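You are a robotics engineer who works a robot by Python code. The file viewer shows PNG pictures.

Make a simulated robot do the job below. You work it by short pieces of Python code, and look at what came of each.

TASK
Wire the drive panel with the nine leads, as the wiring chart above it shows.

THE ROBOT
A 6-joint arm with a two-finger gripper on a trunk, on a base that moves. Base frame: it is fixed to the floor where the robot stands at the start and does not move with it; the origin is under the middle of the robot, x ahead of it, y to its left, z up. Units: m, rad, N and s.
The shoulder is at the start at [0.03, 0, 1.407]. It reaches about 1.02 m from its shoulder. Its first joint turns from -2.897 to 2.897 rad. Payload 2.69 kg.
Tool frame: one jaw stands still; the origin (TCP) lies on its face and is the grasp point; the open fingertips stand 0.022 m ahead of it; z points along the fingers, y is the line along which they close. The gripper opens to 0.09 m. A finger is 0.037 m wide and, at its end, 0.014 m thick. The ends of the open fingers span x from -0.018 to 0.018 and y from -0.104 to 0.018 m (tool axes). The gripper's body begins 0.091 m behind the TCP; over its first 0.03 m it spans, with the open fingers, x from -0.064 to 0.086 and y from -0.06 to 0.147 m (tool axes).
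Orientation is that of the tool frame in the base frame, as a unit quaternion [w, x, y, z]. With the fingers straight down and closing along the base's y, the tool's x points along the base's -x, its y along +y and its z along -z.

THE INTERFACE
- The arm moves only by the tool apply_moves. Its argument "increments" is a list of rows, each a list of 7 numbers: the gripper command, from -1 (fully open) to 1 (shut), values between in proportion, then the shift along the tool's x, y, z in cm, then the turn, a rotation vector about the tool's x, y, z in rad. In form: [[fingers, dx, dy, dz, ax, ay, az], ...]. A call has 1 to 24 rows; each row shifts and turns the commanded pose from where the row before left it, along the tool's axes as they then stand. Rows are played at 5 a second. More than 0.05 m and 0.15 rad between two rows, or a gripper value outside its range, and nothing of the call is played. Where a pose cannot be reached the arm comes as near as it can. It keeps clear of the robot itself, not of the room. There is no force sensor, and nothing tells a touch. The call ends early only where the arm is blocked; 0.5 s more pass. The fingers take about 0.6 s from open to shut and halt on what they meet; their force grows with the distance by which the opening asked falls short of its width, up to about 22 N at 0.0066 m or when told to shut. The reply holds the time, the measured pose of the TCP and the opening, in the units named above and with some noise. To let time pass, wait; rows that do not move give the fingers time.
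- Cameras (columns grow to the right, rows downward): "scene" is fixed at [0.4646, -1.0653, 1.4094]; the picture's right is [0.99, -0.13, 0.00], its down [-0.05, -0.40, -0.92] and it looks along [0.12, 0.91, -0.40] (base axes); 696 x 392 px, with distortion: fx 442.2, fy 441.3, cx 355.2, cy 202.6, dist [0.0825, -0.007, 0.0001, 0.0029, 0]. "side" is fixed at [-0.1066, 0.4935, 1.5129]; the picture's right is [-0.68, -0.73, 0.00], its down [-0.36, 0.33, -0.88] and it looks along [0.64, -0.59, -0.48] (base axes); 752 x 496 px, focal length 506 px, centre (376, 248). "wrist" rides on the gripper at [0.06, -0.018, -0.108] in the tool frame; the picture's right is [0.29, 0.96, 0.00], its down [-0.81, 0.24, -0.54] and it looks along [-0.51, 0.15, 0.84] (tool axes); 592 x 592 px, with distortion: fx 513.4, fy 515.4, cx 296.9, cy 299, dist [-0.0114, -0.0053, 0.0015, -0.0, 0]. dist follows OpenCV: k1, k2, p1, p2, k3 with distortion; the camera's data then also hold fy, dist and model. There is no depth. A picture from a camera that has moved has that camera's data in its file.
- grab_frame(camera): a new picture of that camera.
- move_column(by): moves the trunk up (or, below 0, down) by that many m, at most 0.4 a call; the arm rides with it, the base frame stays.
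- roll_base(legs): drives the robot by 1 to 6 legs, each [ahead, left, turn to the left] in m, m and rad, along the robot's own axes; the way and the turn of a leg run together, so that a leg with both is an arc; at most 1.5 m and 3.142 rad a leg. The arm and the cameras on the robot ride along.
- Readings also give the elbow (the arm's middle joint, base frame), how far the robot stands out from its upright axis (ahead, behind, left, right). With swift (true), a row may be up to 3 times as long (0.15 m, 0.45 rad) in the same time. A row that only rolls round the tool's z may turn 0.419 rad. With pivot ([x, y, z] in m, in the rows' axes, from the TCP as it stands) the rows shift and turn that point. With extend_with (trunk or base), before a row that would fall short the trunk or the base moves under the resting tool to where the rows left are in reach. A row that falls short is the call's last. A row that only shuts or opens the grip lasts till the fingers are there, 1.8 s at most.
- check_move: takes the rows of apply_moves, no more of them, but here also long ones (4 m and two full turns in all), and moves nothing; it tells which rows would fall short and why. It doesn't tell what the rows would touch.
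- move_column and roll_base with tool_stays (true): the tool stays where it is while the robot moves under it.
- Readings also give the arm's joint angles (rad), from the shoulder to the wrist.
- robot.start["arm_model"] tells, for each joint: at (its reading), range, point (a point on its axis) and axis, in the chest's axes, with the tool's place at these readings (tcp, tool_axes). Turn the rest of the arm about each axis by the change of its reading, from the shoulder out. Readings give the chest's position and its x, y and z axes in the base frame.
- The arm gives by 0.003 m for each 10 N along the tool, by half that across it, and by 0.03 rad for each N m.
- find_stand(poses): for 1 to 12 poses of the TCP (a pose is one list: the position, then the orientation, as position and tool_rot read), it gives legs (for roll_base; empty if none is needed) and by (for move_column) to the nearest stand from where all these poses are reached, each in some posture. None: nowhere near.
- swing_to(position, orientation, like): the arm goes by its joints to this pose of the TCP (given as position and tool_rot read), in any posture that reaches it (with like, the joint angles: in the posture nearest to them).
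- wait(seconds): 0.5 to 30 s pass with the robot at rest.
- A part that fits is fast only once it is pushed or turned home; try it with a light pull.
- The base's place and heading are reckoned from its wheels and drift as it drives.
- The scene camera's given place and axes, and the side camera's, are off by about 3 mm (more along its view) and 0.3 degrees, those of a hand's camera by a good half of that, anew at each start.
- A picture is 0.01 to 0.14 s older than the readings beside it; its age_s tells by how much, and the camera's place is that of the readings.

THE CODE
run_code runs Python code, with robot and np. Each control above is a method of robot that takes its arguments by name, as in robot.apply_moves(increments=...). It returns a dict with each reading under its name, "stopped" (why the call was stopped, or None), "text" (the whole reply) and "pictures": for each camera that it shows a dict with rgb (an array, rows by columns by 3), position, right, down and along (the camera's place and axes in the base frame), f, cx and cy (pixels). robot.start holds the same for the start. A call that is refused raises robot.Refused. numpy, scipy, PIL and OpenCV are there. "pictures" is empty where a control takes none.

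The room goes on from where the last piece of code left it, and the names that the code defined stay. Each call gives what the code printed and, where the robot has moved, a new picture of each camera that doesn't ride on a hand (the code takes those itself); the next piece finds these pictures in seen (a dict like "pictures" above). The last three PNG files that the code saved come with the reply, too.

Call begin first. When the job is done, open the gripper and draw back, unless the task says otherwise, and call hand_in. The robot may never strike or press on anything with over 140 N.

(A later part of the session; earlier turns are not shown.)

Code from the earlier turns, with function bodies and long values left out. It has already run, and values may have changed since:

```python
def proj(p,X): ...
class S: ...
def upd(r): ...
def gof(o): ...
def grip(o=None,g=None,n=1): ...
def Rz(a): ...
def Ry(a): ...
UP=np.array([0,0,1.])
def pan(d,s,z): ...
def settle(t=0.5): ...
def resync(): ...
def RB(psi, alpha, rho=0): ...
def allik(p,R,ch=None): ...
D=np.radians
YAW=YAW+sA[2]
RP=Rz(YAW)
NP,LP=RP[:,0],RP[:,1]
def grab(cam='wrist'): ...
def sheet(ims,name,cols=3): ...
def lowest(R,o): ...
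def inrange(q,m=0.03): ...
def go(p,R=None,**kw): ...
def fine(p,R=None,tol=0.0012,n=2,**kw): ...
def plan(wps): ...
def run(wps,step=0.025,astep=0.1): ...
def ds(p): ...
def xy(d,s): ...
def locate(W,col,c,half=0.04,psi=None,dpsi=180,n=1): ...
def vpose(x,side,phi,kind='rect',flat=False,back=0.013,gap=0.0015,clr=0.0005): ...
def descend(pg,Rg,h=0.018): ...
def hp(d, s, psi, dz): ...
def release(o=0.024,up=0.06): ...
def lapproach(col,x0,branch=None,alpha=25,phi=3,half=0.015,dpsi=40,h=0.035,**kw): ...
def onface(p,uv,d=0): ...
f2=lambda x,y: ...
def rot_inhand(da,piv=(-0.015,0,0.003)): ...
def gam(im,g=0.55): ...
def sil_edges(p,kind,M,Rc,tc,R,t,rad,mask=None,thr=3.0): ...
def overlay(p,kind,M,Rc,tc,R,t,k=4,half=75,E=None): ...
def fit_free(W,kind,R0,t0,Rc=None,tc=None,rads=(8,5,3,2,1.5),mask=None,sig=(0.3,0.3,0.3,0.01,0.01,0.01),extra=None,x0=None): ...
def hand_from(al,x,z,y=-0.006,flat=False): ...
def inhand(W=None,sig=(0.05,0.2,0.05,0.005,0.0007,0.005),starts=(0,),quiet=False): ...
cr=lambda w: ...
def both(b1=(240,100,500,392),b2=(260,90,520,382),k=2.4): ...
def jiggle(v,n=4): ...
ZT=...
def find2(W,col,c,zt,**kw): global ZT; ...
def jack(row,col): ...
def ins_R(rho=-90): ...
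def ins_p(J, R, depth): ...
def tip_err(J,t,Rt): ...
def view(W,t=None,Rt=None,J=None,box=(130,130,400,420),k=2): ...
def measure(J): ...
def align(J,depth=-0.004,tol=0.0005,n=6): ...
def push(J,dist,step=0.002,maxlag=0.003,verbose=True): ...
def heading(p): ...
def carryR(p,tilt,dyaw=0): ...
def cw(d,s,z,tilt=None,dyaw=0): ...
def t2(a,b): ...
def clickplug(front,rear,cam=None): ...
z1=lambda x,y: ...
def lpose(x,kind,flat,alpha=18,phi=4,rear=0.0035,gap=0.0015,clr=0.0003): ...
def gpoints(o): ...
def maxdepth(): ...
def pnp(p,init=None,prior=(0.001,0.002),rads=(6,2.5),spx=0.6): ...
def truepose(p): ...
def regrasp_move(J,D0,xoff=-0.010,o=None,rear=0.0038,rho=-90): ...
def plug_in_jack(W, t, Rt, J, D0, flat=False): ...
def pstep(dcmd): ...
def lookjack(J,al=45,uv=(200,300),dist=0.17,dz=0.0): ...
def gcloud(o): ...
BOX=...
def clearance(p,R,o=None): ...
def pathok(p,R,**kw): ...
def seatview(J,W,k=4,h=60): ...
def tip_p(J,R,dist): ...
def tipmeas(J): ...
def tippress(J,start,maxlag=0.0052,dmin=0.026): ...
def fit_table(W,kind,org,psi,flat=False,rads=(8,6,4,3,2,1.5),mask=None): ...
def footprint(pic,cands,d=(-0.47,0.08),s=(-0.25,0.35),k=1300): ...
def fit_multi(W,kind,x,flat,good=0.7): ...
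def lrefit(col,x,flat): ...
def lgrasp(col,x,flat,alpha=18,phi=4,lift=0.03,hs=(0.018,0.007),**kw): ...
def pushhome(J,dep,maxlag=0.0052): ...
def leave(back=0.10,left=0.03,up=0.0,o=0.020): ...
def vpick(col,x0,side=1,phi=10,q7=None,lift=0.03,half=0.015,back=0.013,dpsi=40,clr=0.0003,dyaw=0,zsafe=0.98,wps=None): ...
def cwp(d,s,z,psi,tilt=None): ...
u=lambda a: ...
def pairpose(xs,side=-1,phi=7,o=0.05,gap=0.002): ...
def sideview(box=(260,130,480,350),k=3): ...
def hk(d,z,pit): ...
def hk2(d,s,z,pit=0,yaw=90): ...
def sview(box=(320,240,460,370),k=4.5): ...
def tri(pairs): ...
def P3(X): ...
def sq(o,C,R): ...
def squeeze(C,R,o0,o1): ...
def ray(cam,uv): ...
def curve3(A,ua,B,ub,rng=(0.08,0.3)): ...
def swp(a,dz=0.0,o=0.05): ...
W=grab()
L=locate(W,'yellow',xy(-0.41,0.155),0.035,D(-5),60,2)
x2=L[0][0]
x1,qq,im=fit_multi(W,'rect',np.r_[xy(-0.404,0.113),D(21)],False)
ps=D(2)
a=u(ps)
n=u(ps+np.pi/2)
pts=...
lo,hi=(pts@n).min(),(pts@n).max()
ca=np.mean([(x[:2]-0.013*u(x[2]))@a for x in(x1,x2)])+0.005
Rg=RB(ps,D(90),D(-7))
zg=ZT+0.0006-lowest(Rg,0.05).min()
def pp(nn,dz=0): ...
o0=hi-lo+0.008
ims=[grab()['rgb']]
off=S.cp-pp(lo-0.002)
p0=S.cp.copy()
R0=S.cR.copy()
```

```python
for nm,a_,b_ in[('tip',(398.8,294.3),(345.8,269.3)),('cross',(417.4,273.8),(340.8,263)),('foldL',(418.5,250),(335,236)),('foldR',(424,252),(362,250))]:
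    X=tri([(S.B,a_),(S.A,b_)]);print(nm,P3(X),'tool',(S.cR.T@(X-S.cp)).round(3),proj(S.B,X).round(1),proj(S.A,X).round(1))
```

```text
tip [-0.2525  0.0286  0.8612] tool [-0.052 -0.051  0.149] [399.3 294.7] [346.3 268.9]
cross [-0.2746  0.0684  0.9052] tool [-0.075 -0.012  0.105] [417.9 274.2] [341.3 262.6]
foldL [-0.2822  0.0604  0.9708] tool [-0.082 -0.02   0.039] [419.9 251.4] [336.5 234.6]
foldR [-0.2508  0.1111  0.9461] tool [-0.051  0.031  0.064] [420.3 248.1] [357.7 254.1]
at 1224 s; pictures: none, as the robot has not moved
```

```python
wps=[hp(-0.33,0.18,5,0.19),hp(-0.47,0.19,-15,0.19),hp(-0.47,0.19,-15,0.06),hp(-0.42,0.195,-15,0.025),hp(-0.38,0.20,-15,0.008),hp(-0.345,0.205,-12,0.004)]
print(plan(wps));run(wps,step=0.01,astep=0.08);settle()
sheet([grab()['rgb'],sview((440,240,580,370),4),sideview((220,290,370,392),4)],'a.png')
```

```text
(True, array([ 0.6818,  0.6963,  0.    ,  1.6378, -0.1563,  0.7572,  2.7802]))
at 1242 s; pictures: scene, side, a.png
```

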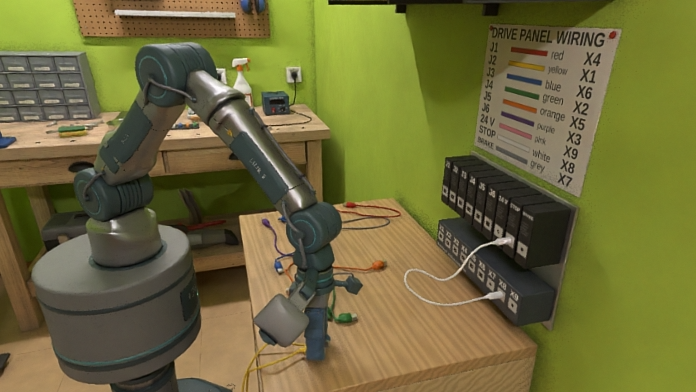

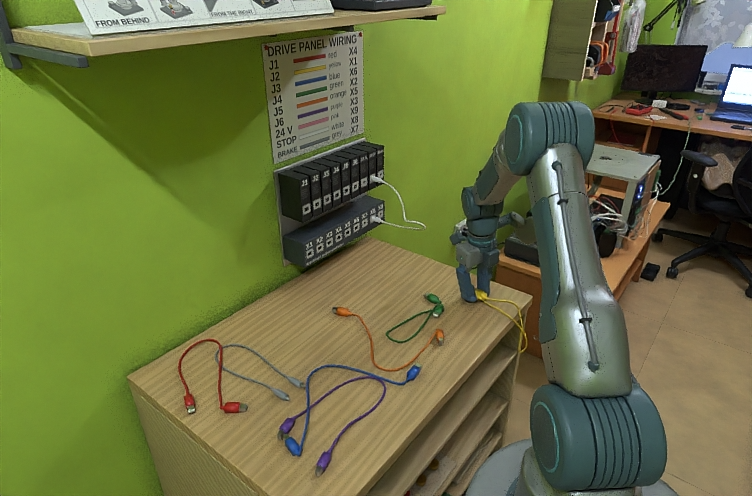

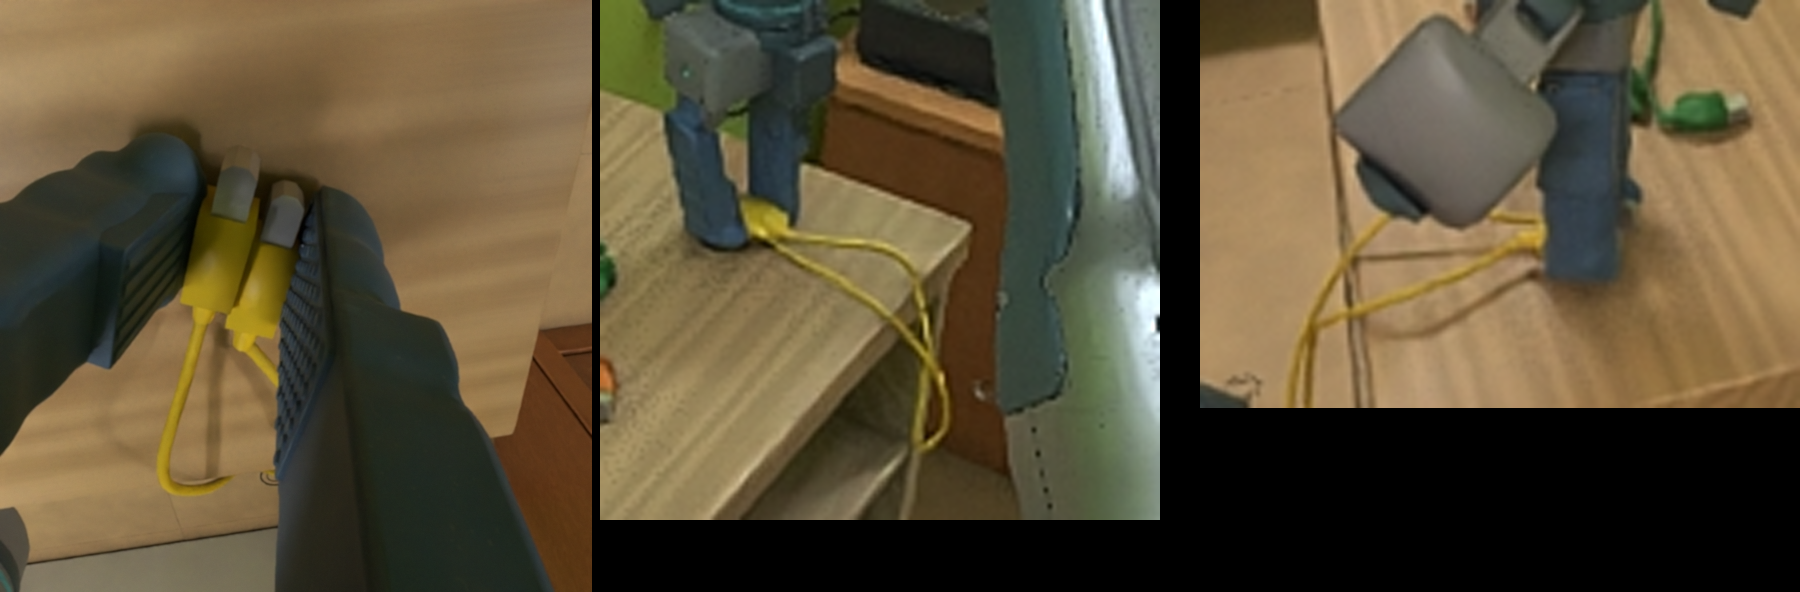

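```python
run([hp(-0.297,0.21,-5,0.004),hp(-0.297,0.21,-5,0.001)],step=0.006,astep=0.08);settle()
sheet([grab()['rgb'],sview((440,240,580,370),4),sideview((220,290,370,392),4)],'a.png')
```

```text
at 1248 s; pictures: scene, side, a.png
```

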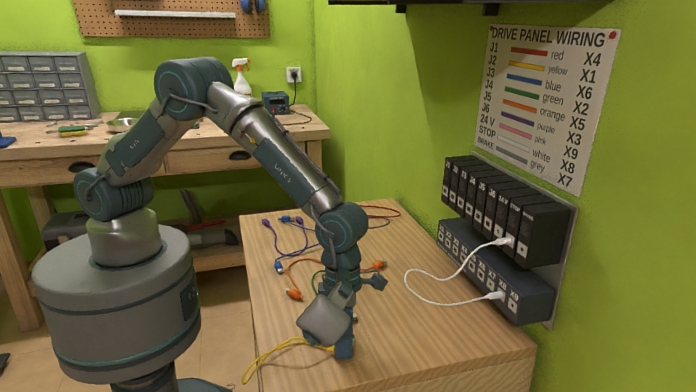

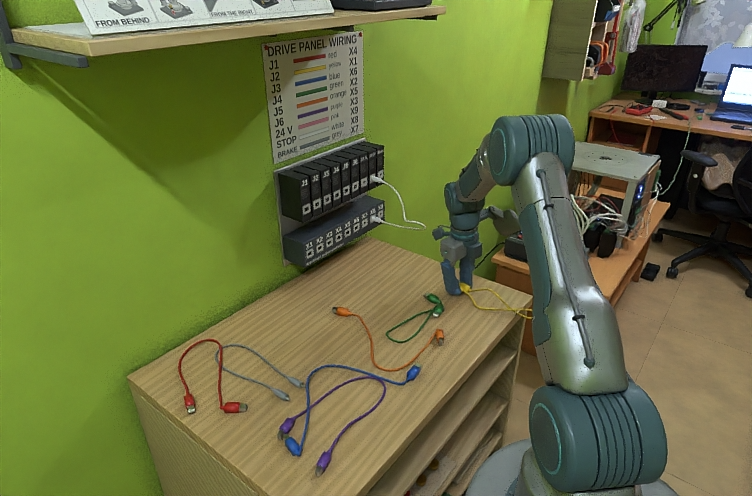

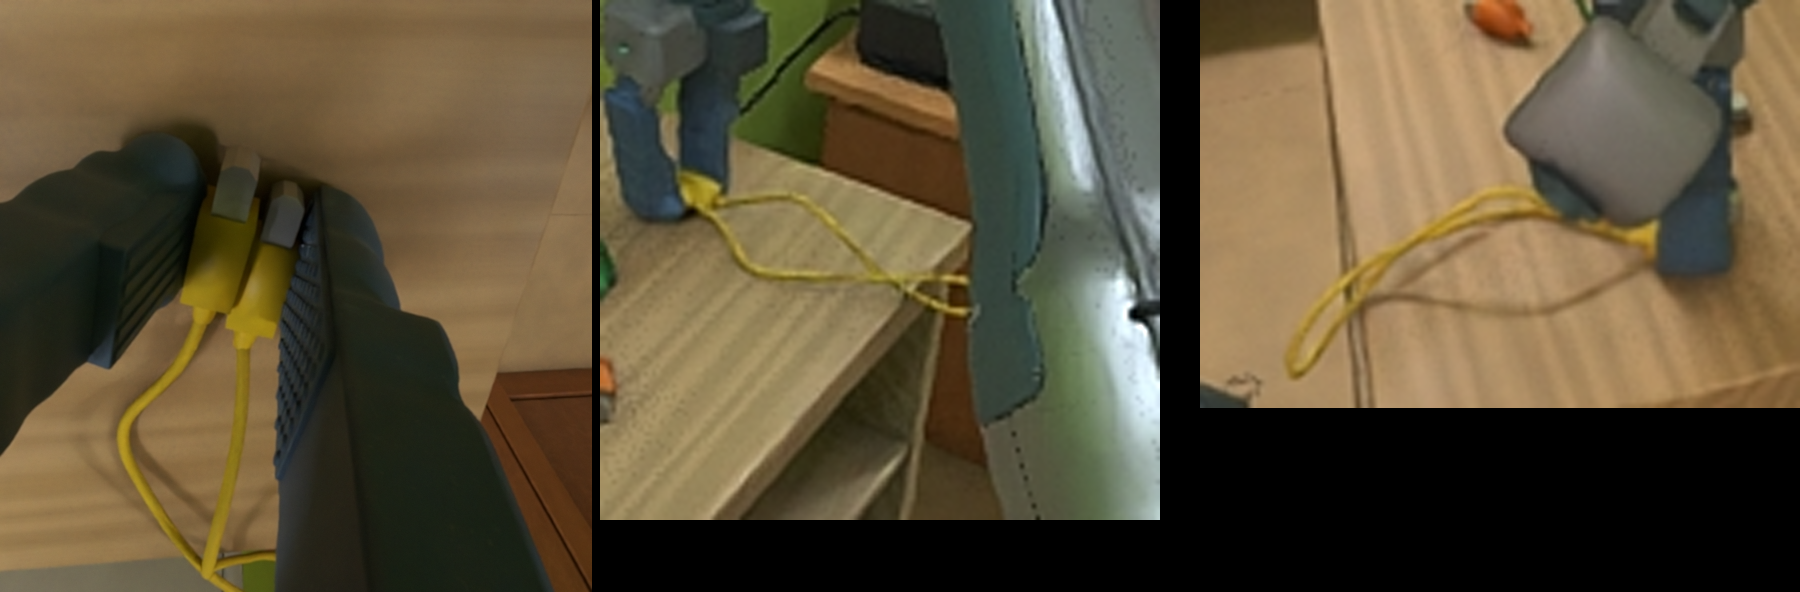

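```python
grip(0.028,n=3);grip(0.034,n=2);go(S.cp+[0,0,0.07],step=0.01);grip(0.04)
R=RB(YAW+D(20),D(10),D(0))
wps=[(pan(-0.45,0.27,0.93),RB(YAW+D(20),D(80),0)),(pan(-0.56,0.30,0.88),RB(YAW+D(20),D(40),0)),(pan(-0.565,0.29,0.79),R)]
print(plan(wps));run(wps,step=0.025,astep=0.12);settle();Wa=grab()
sheet([Wa['rgb'],sview((440,240,580,370),4),sideview((200,290,350,392),4)],'a.png')
```

```text
(True, array([1.475 , 1.1745, 0.    , 1.4039, 1.1276, 1.6371, 0.5113]))
at 1259 s; pictures: scene, side, a.png
```

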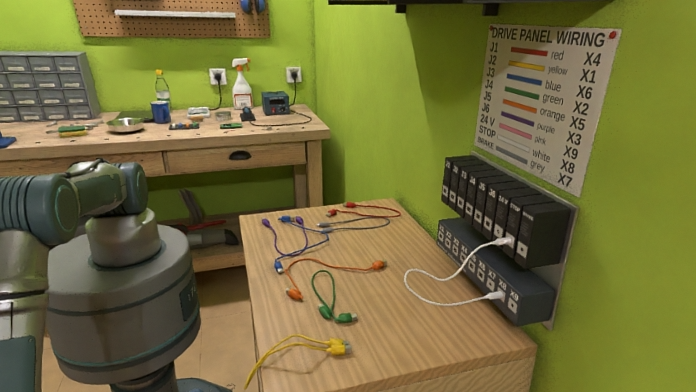

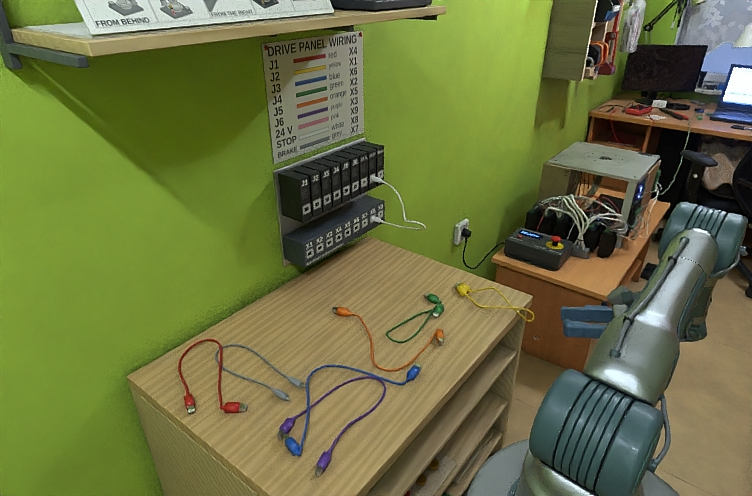

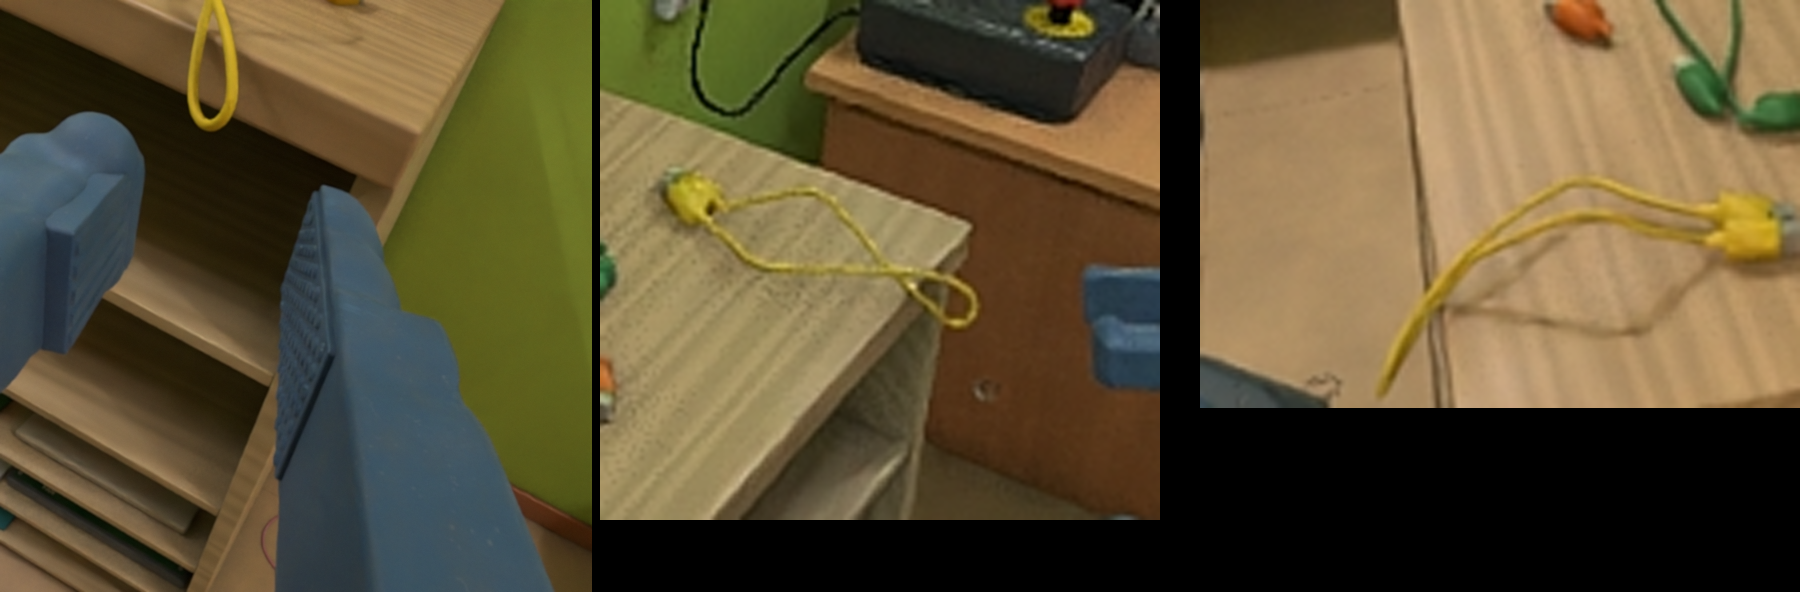

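```python
sB=lambda x,y:(440+(x-600)/4,240+y/4);sA=lambda x,y:(200+(x-1200)/4,290+y/4)
Et=tri([(Wa,(211,127)),(S.B,sB(971,321)),(S.A,sA(1381,393))]);Ec=tri([(Wa,(215,-5)),(S.B,sB(890,271)),(S.A,sA(1468,258))])
El=tri([(Wa,(194,88)),(S.B,sB(935,312))]);Er=tri([(Wa,(233,85)),(S.B,sB(958,285))])
for X in(Et,Ec,El,Er): print(P3(X),proj(Wa,X).round(),((proj(S.B,X)-[440,240])*4+[600,0]).round(),((proj(S.A,X)-[200,290])*4+[1200,0]).round())
ax=(Ec-Et)/np.linalg.norm(Ec-Et);print('axis',ax@RP,'yaw',np.degrees(np.arctan2(*(ax@RP)[[1,0]])),'slope',np.degrees(np.arcsin(ax[2])),'width',(El-Er)@RP)
```

```text
[-0.4987  0.2341  0.7808] [209. 125.] [973. 321.] [1384.  394.]
[-0.4552  0.2038  0.8139] [212. -17.] [890. 273.] [1470.  267.]
[-0.4816  0.2186  0.7858] [199.  83.] [936. 316.] [1419.  350.]
[-0.4866  0.2367  0.7962] [240.  78.] [959. 291.] [1409.  365.]
axis [0.6961 0.4848 0.5296] yaw 34.85321303273891 slope 31.97781320863599 width [ 0.005   0.0181 -0.0104]
at 1259 s; pictures: none, as the robot has not moved
```

```python
BOX['table']=([-0.47,-0.47,0.772],[0.055,0.302,0.8]);BOX['cside']=([-0.465,0.275,0],[0.065,0.302,0.8]);BOX['cab']=([-0.465,-0.47,0],[0.065,0.302,0.66])
R=RB(YAW+D(28),D(-20),D(68))
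for dep in(0.006,0.008,0.01,0.012,0.014):
    pg=Et+ax*dep-R[:,2]*0.003+R[:,1]*0.005;print(dep,clearance(pg,R,0.02),clearance(pg-R[:,1]*0.003,R,0.003))
dep=0.009;pg=Et+ax*dep-R[:,2]*0.003+R[:,1]*0.007
grip(0.024)
wps=[(pg-ax*0.06,R),(pg-ax*0.03,R)];print(plan(wps+[(pg,R)]));run(wps,step=0.01,astep=0.1);settle();W1=grab()
print('tip predicted',proj(W1,Et).round())
sheet([W1['rgb'],sview((470,250,590,380),4)],'a.png')
```

```text
0.006 (np.float64(0.00311923404085801), 'table') (np.float64(0.003646835469380605), 'table')
0.008 (np.float64(0.001727048922626262), 'table') (np.float64(0.002254650351148857), 'table')
0.01 (np.float64(0.0003348638043944585), 'table') (np.float64(0.0008624652329170535), 'table')
0.012 (np.float64(-0.001057321313837345), 'table') (np.float64(-0.00052971988531475), 'table')
0.014 (np.float64(-0.002449506432069204), 'table') (np.float64(-0.001921905003546609), 'table')
(True, array([1.3734, 1.2306, 0.    , 1.677 , 1.4761, 1.7243, 1.4417]))
tip predicted [216. 244.]
at 1264 s; pictures: scene, side, a.png
```

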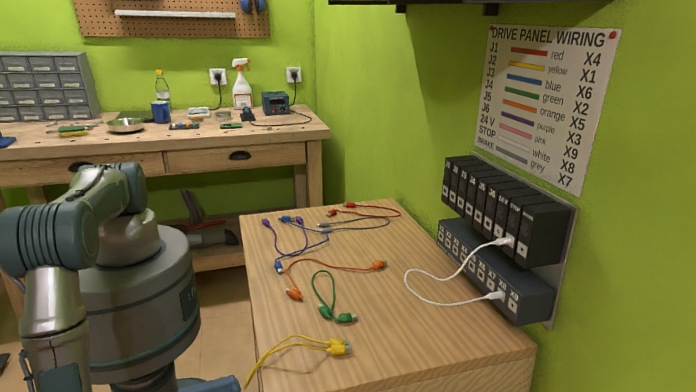

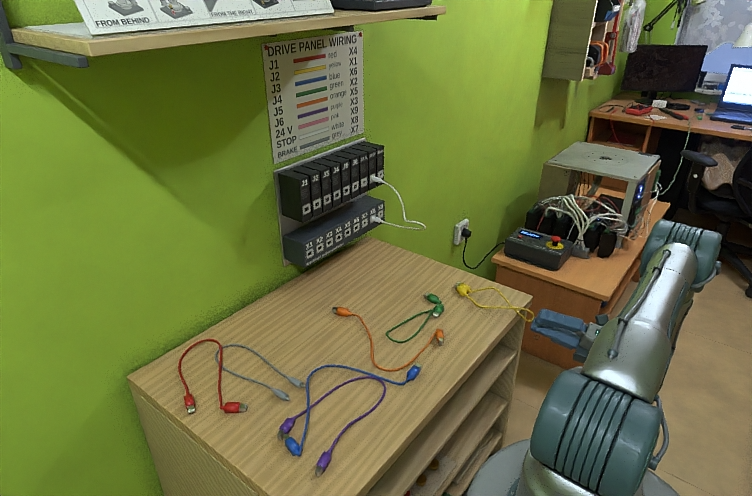

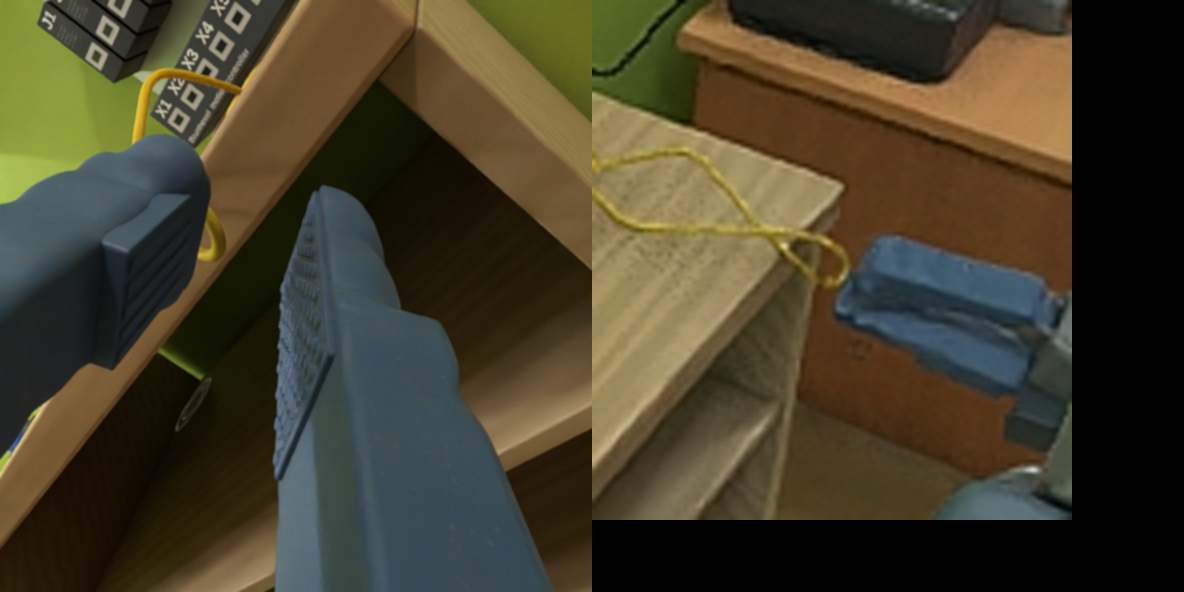

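```python
run([(pg,R)],step=0.005);settle();ims=[grab()['rgb']]
go(pg-R[:,1]*0.004,R,g=gof(0.012),nmin=3);print(grip(g=1,n=3));ims.append(grab()['rgb'])
go(S.cp-NP*0.022+UP*0.006,step=0.004);settle();ims.append(grab()['rgb']);print(S.last['opening'])
sheet(ims,'a.png')
```

```text
0.0009
0.0009
at 1270 s; pictures: scene, side, a.png
```

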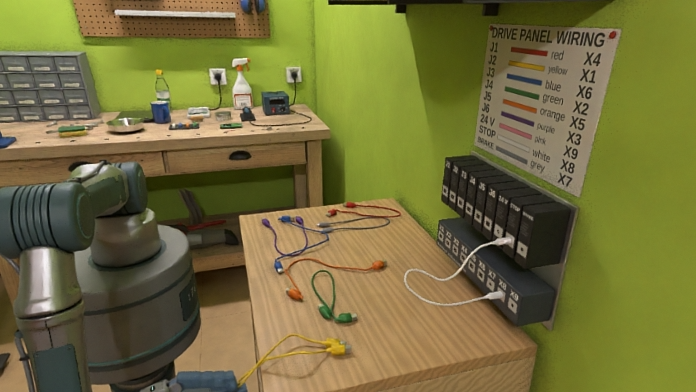

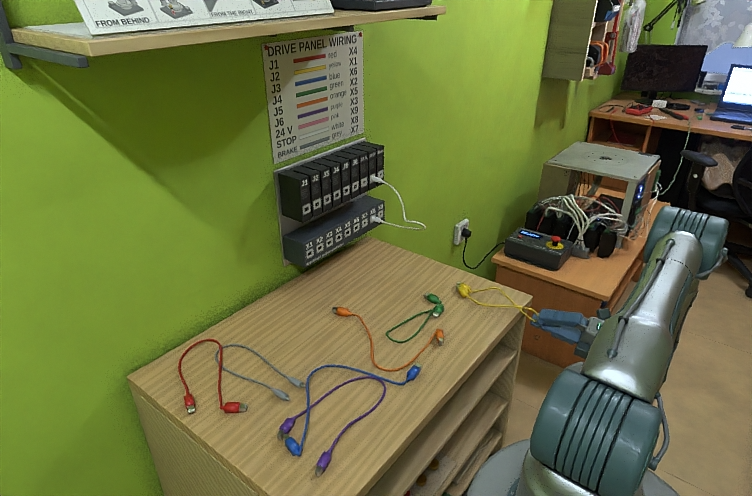

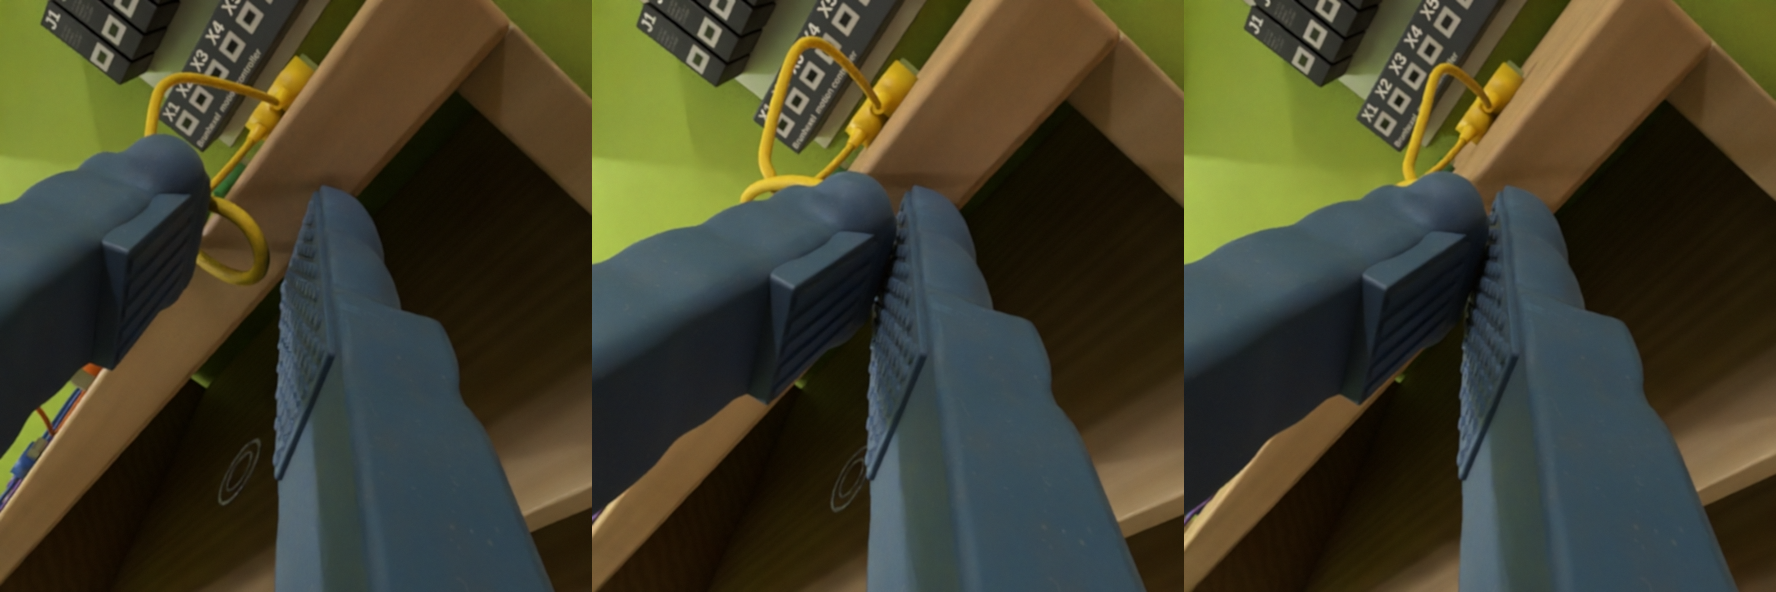

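```python
go(S.cp-NP*0.022,step=0.004);go(S.cp+NP*0.016,step=0.004);settle();print(S.last['opening']);i0=sideview((200,290,350,392),4)
grip(0.022,n=3);W1=grab()
sheet([W1['rgb'],sview((450,250,590,380),4),sideview((200,290,350,392),4)],'a.png')
```

```text
0.0009
at 1274 s; pictures: scene, side, a.png
```

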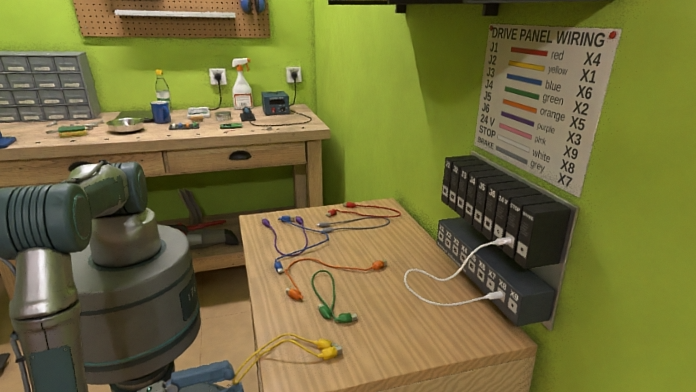

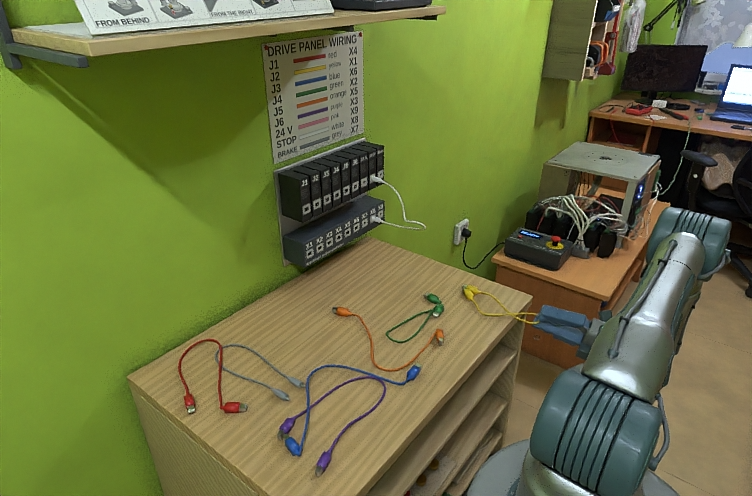

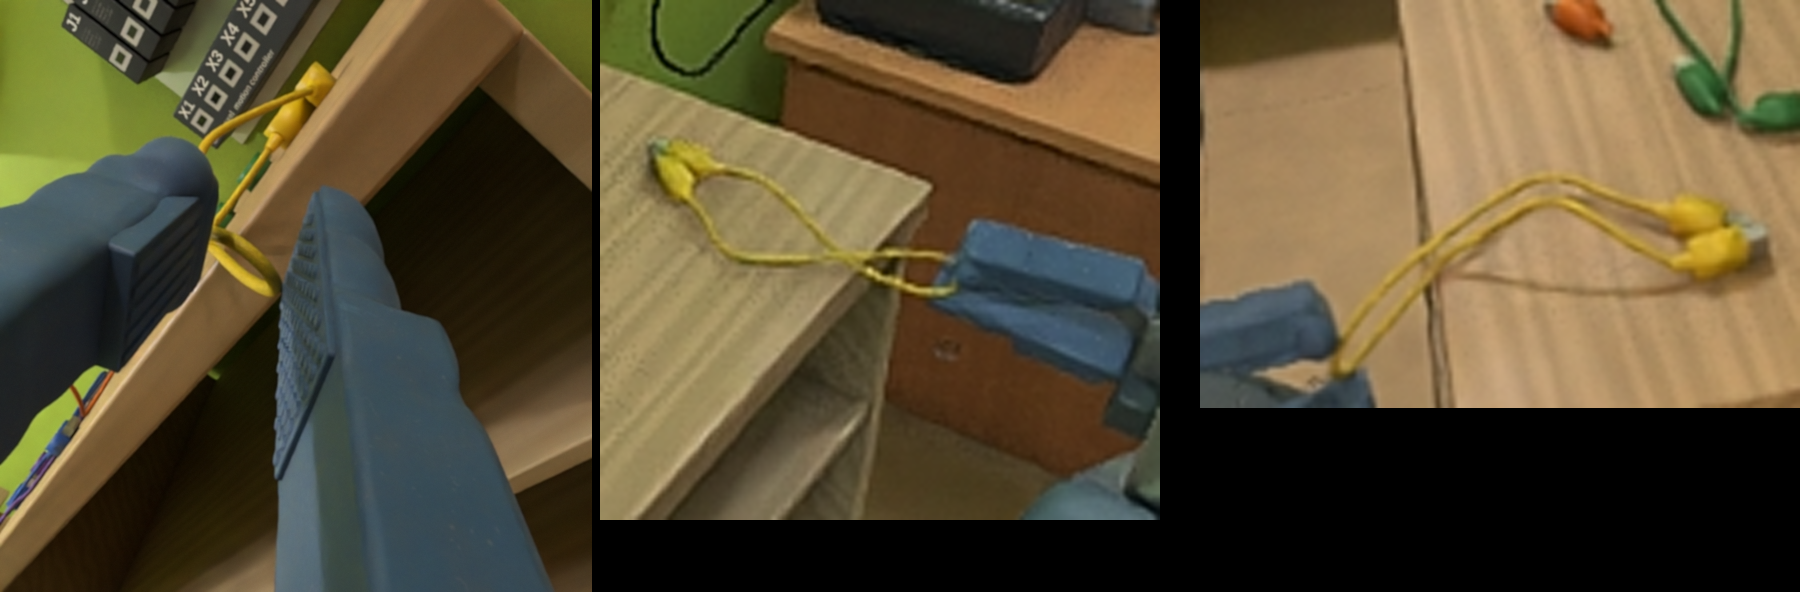

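```python
go(S.cp+R[:,1]*0.008,g=gof(0.035),step=0.004);go(S.cp-R[:,2]*0.025,step=0.005);settle();W1=grab()
sheet([W1['rgb'],sview((450,250,590,380),4),sideview((200,290,350,392),4)],'a.png')
```

```text
at 1277 s; pictures: scene, side, a.png
```

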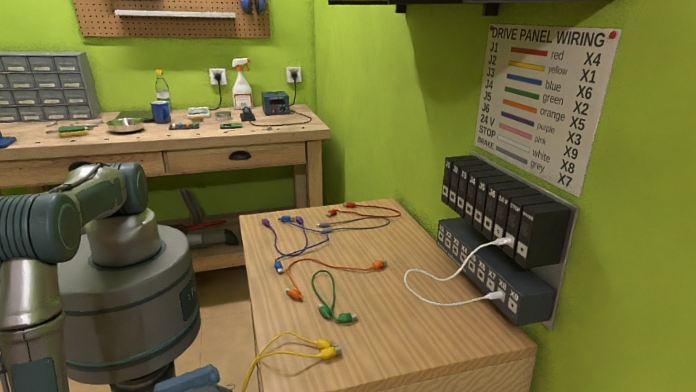

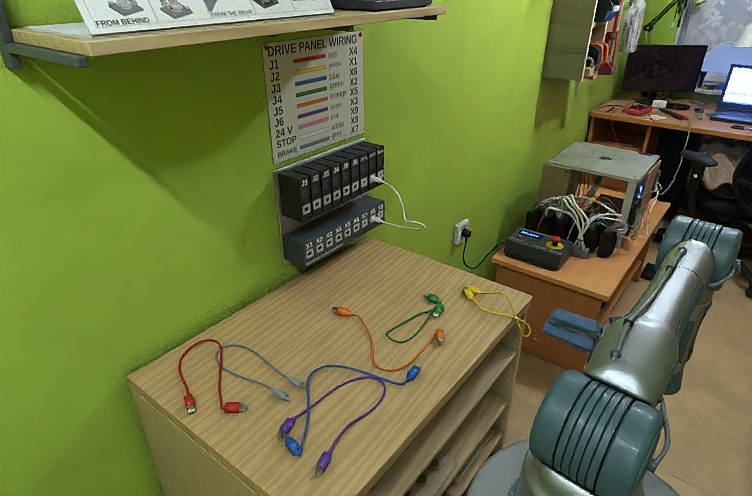

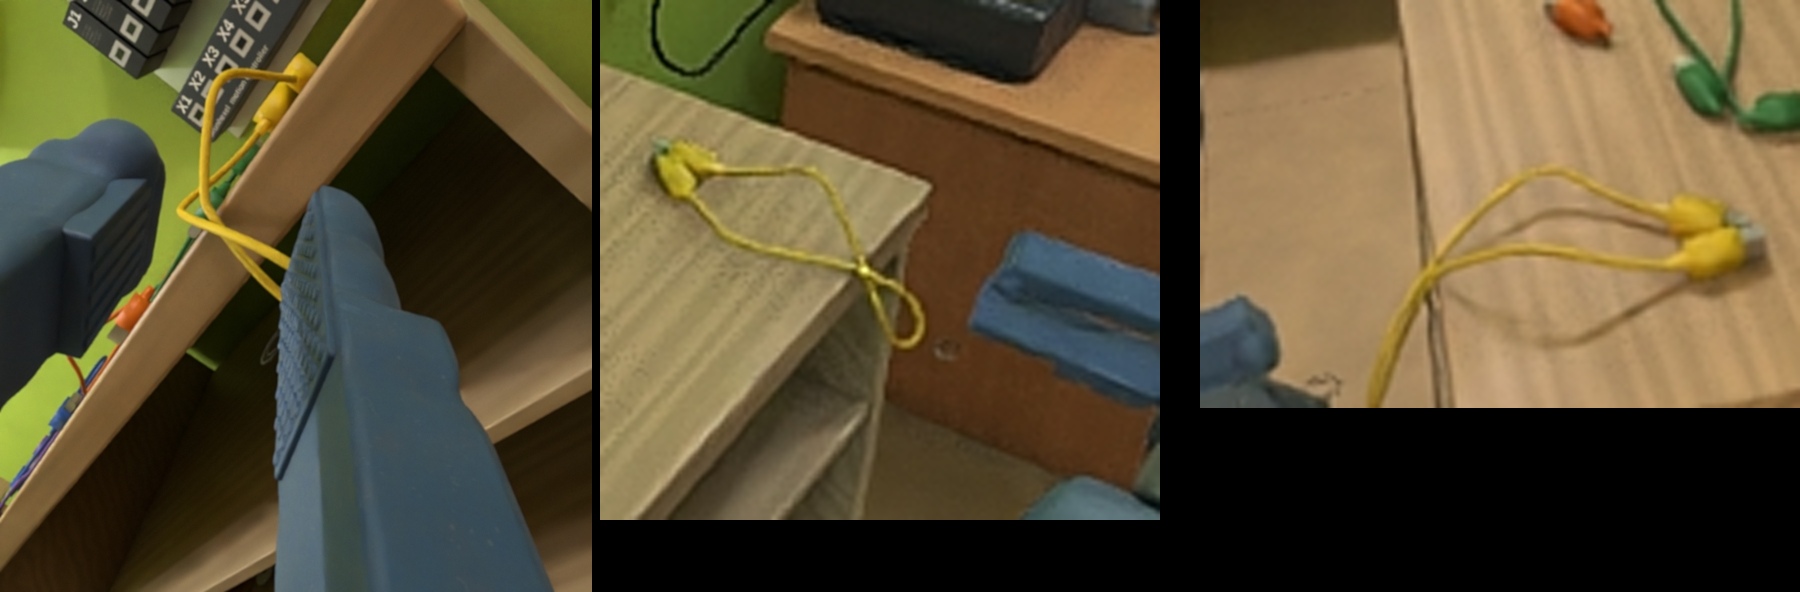

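```python
sB=lambda x,y:(450+(x-600)/4,250+y/4)
Ec=tri([(W1,(222,228)),(S.B,sB(862,269)),(S.A,sA(1432,275))])
n=np.cross(ray(S.A,sA(1425,290)),ray(S.A,sA(1375,408)));v=ray(S.B,sB(908,346));Et=S.B['position']+v*((S.A['position']-S.B['position'])@n)/(v@n)
ax=(Ec-Et);print(P3(Ec),P3(Et),np.linalg.norm(ax),proj(W1,Et));ax/=np.linalg.norm(ax);print('yaw',np.degrees(np.arctan2(*(ax@RP)[[1,0]])),'slope',np.degrees(np.arcsin(ax[2])))
R=RB(YAW+D(12),D(-28),D(80));pg=Et+R[:,2]*0.014+R[:,1]*0.003
print(clearance(pg,R,0.04),clearance(pg,R,0.002),'eye in tool',(R.T@(Ec-pg)).round(3),(R.T@(Et-pg)).round(3))
grip(0.042)
wps=[(pg-R[:,2]*0.05+R[:,1]*0.008,R),(pg+R[:,1]*0.008,R)];print(plan(wps));run(wps,step=0.007,astep=0.08);settle();W2=grab();print(proj(W2,Et))
sheet([W2['rgb'],sview((450,250,590,380),4)],'a.png')
```

```text
[-0.4707  0.1913  0.7986] [-0.5004  0.2042  0.7521] 0.05663862800637591 [308.0347 313.3688]
yaw 23.376753850115644 slope 55.16202146373476
(np.float64(0.0005450821316201337), 'table') (np.float64(0.008855531335417277), 'table') eye in tool [-0.013 -0.05   0.015] [ 0.    -0.003 -0.014]
(True, array([1.3317, 1.2406, 0.    , 2.0053, 1.9112, 1.6872, 1.3166]))
[227.7482 306.1461]
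at 1283 s; pictures: scene, side, a.png
```

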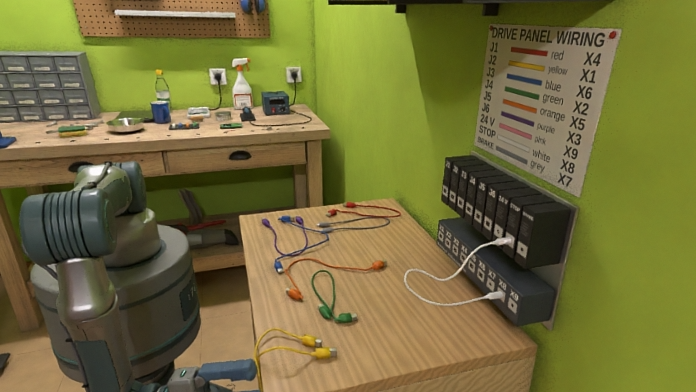

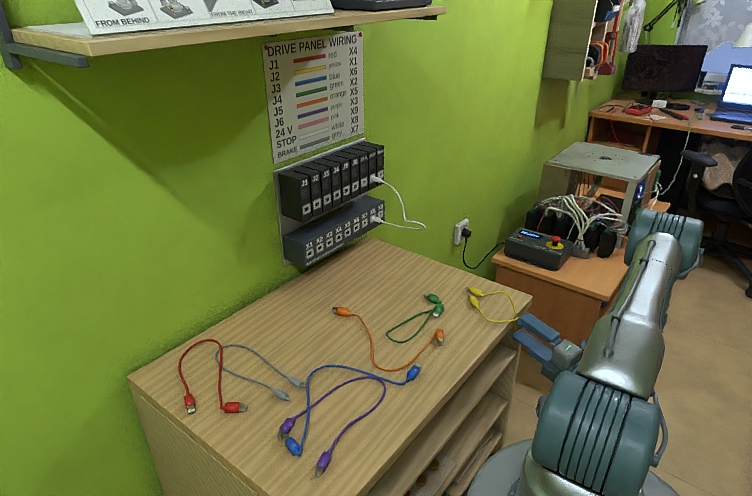

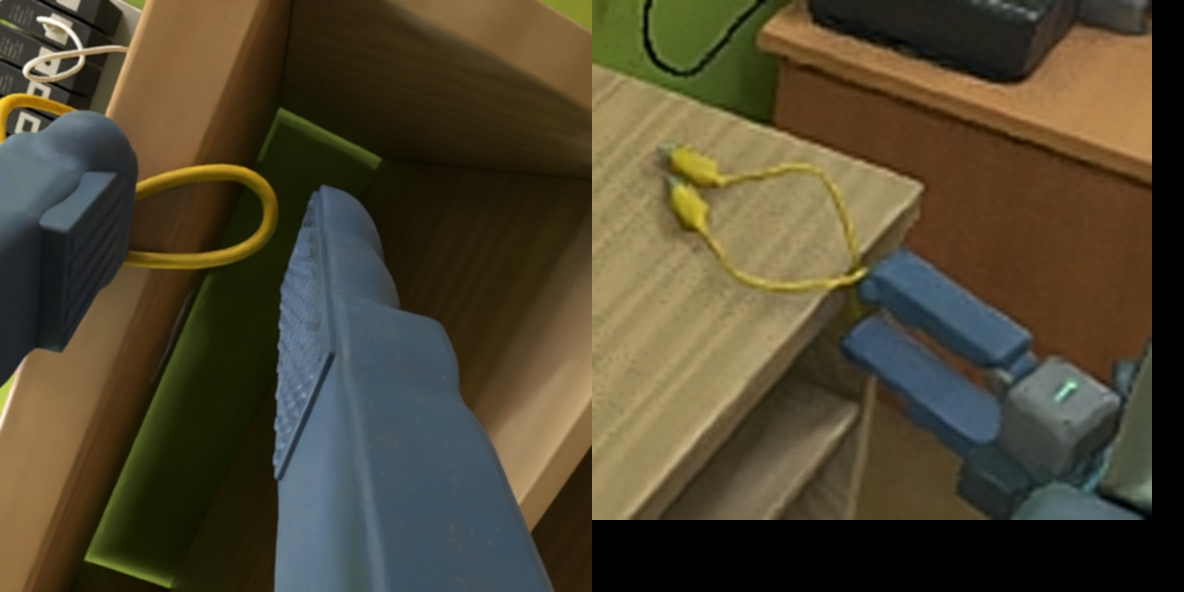

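```python
def RU(psi,up,rho): return Rz(psi)@Ry(-D(up))@RB(0,0,D(rho))
go(S.cp-NP*0.07+UP*0.004,step=0.006);settle()
upd(robot.move_column(by=-0.075,tool_stays=True));resync()
for yw in(-10,0,15):
    for up in(20,25,30,35): print(yw,up,[(round(q[5],2),bool(inrange(q))) for q in allik(pan(-0.49,0.2,0.76),RU(YAW+D(yw),up,85)) if q[5]>0])
go(pan(-0.56,0.20,0.725),RU(YAW,15,85),step=0.01,astep=0.08);settle();W1=grab()
sheet([W1['rgb'],sview((450,250,590,380),4),sideview((200,290,350,392),4)],'a.png')
```

```text
-10 20 [(np.float64(1.93), True)]
-10 25 [(np.float64(2.02), False)]
-10 30 [(np.float64(2.11), False)]
-10 35 [(np.float64(2.2), False)]
0 20 [(np.float64(1.91), True)]
0 25 [(np.float64(2.0), False)]
0 30 [(np.float64(2.09), False)]
0 35 [(np.float64(2.18), False)]
15 20 [(np.float64(1.95), True)]
15 25 [(np.float64(2.03), False)]
15 30 [(np.float64(2.11), False)]
15 35 [(np.float64(2.19), False)]
at 1291 s; pictures: scene, side, a.png
```

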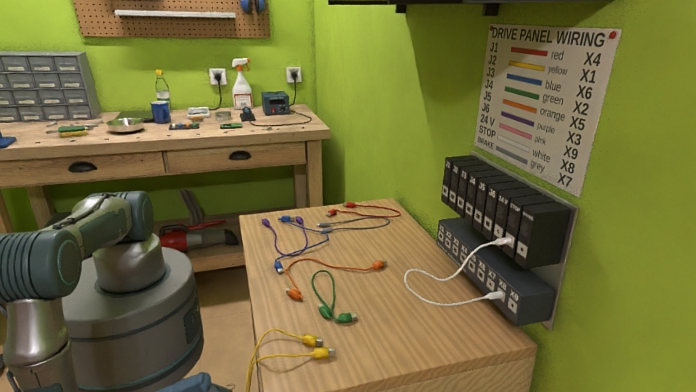

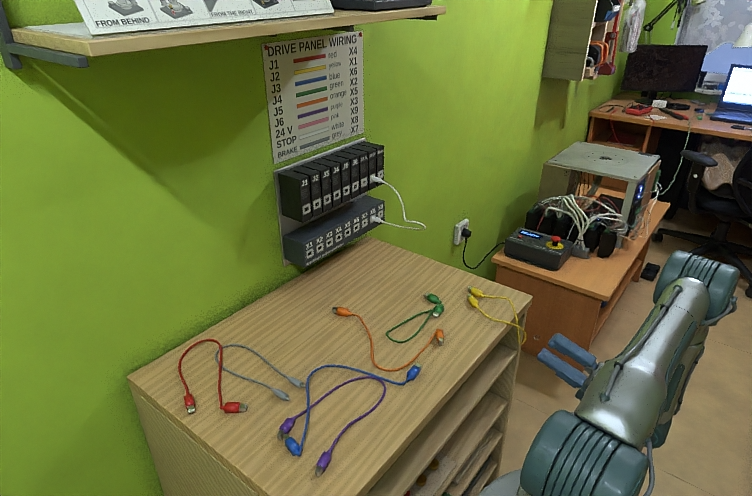

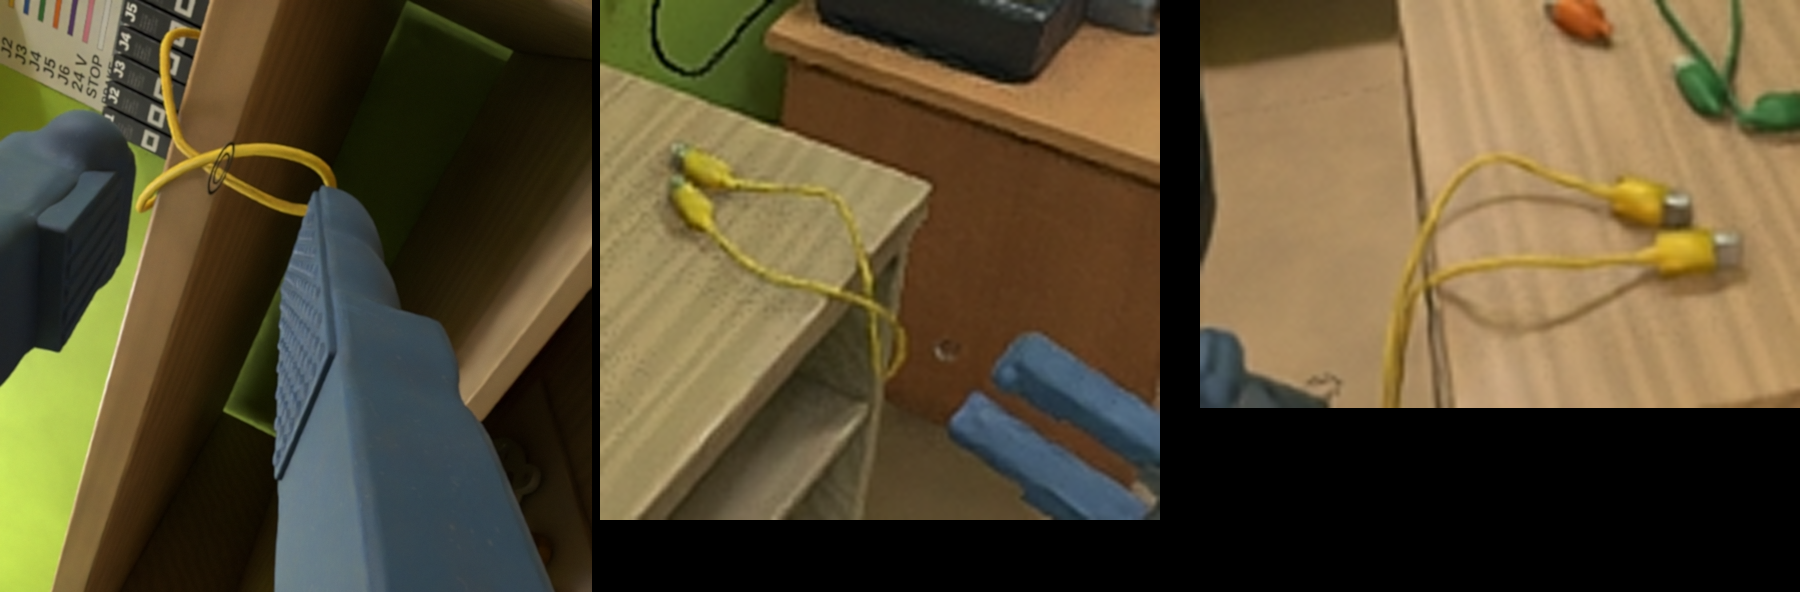

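```python
Et=tri([(W1,(331,203)),(S.B,sB(885,377))]);Ec=tri([(W1,(192,160)),(S.B,sB(873,303))]);ax=Ec-Et;print(P3(Et),P3(Ec),np.linalg.norm(ax),proj(W1,Et),proj(S.B,Et));ax/=np.linalg.norm(ax)
R=RU(YAW,21,86);pg=Et+R[:,2]*0.012+R[:,1]*0.002
print(clearance(pg,R,0.06),'root in tool',(R.T@(Ec-pg)).round(3))
grip(0.062)
wps=[(pg-R[:,2]*0.05+R[:,1]*0.008,R),(pg+R[:,1]*0.008,R)];print(plan(wps));run(wps,step=0.007,astep=0.08);settle();W2=grab();print(proj(W2,Et))
sheet([W2['rgb'],sview((450,250,590,380),4)],'a.png')
```

```text
[-0.4918  0.1992  0.7271] [-0.4811  0.187   0.7842] 0.059292891358612945 [330.5613 202.0863] [521.212  344.3586]
(np.float64(0.02503692206067415), 'table') root in tool [-0.009 -0.052  0.018]
(True, array([1.3068, 1.2863, 0.    , 1.8175, 1.687 , 1.9323, 1.5404]))
[235.3364 294.6438]
at 1295 s; pictures: scene, side, a.png
```

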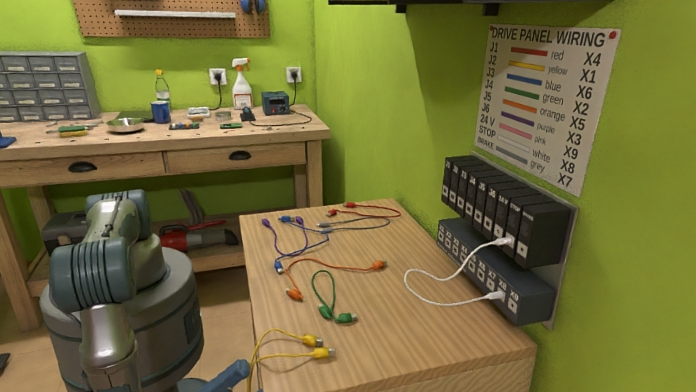

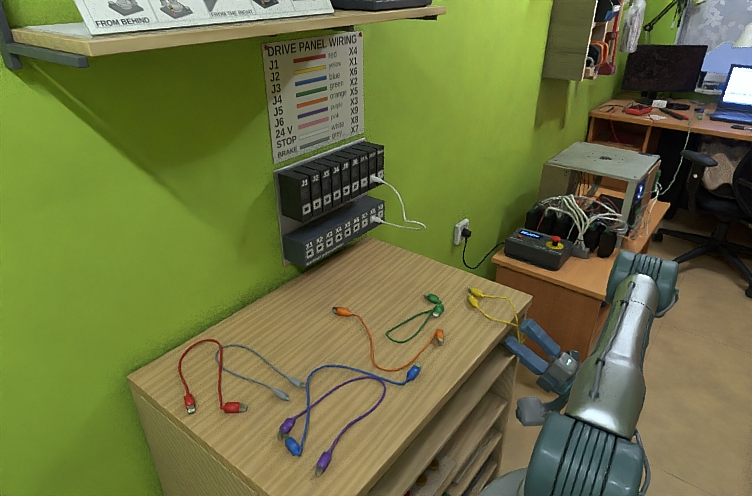

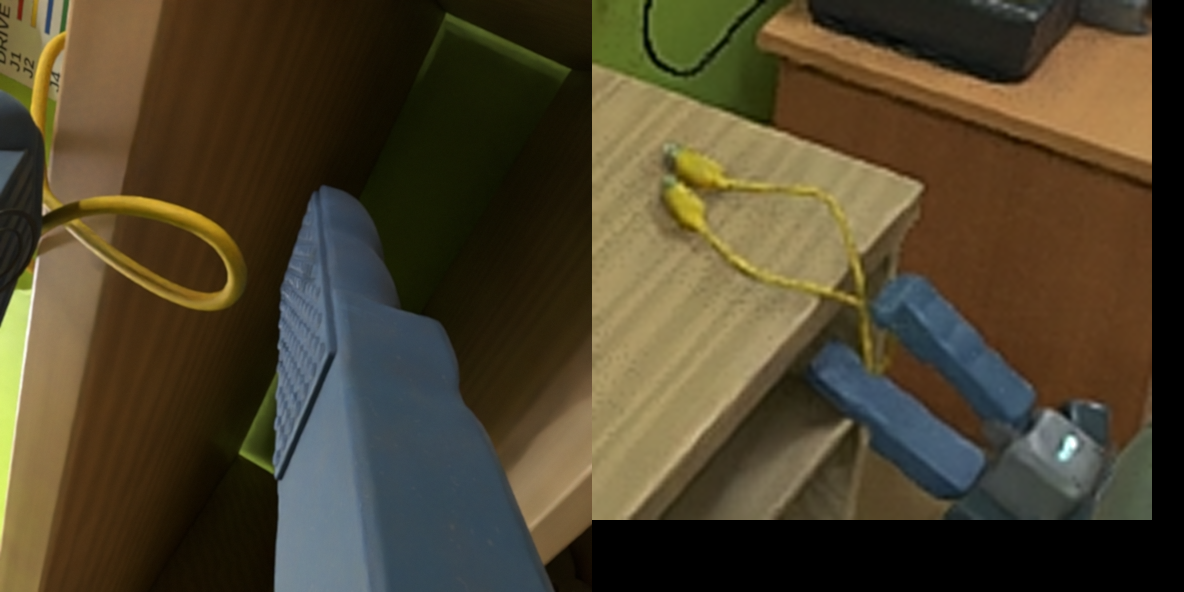

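```python
off=pg-Et
def tp(d,z): return pan(d,0.1995,z)+off,R
run([tp(-0.492,0.731),tp(-0.503,0.741),tp(-0.519,0.758),tp(-0.529,0.780),tp(-0.531,0.805)],step=0.004,astep=0.08);settle();W2=grab()
sheet([W2['rgb'],sview((450,250,590,380),4),sideview((200,290,350,392),4)],'a.png')
```

```text
at 1302 s; pictures: scene, side, a.png
```

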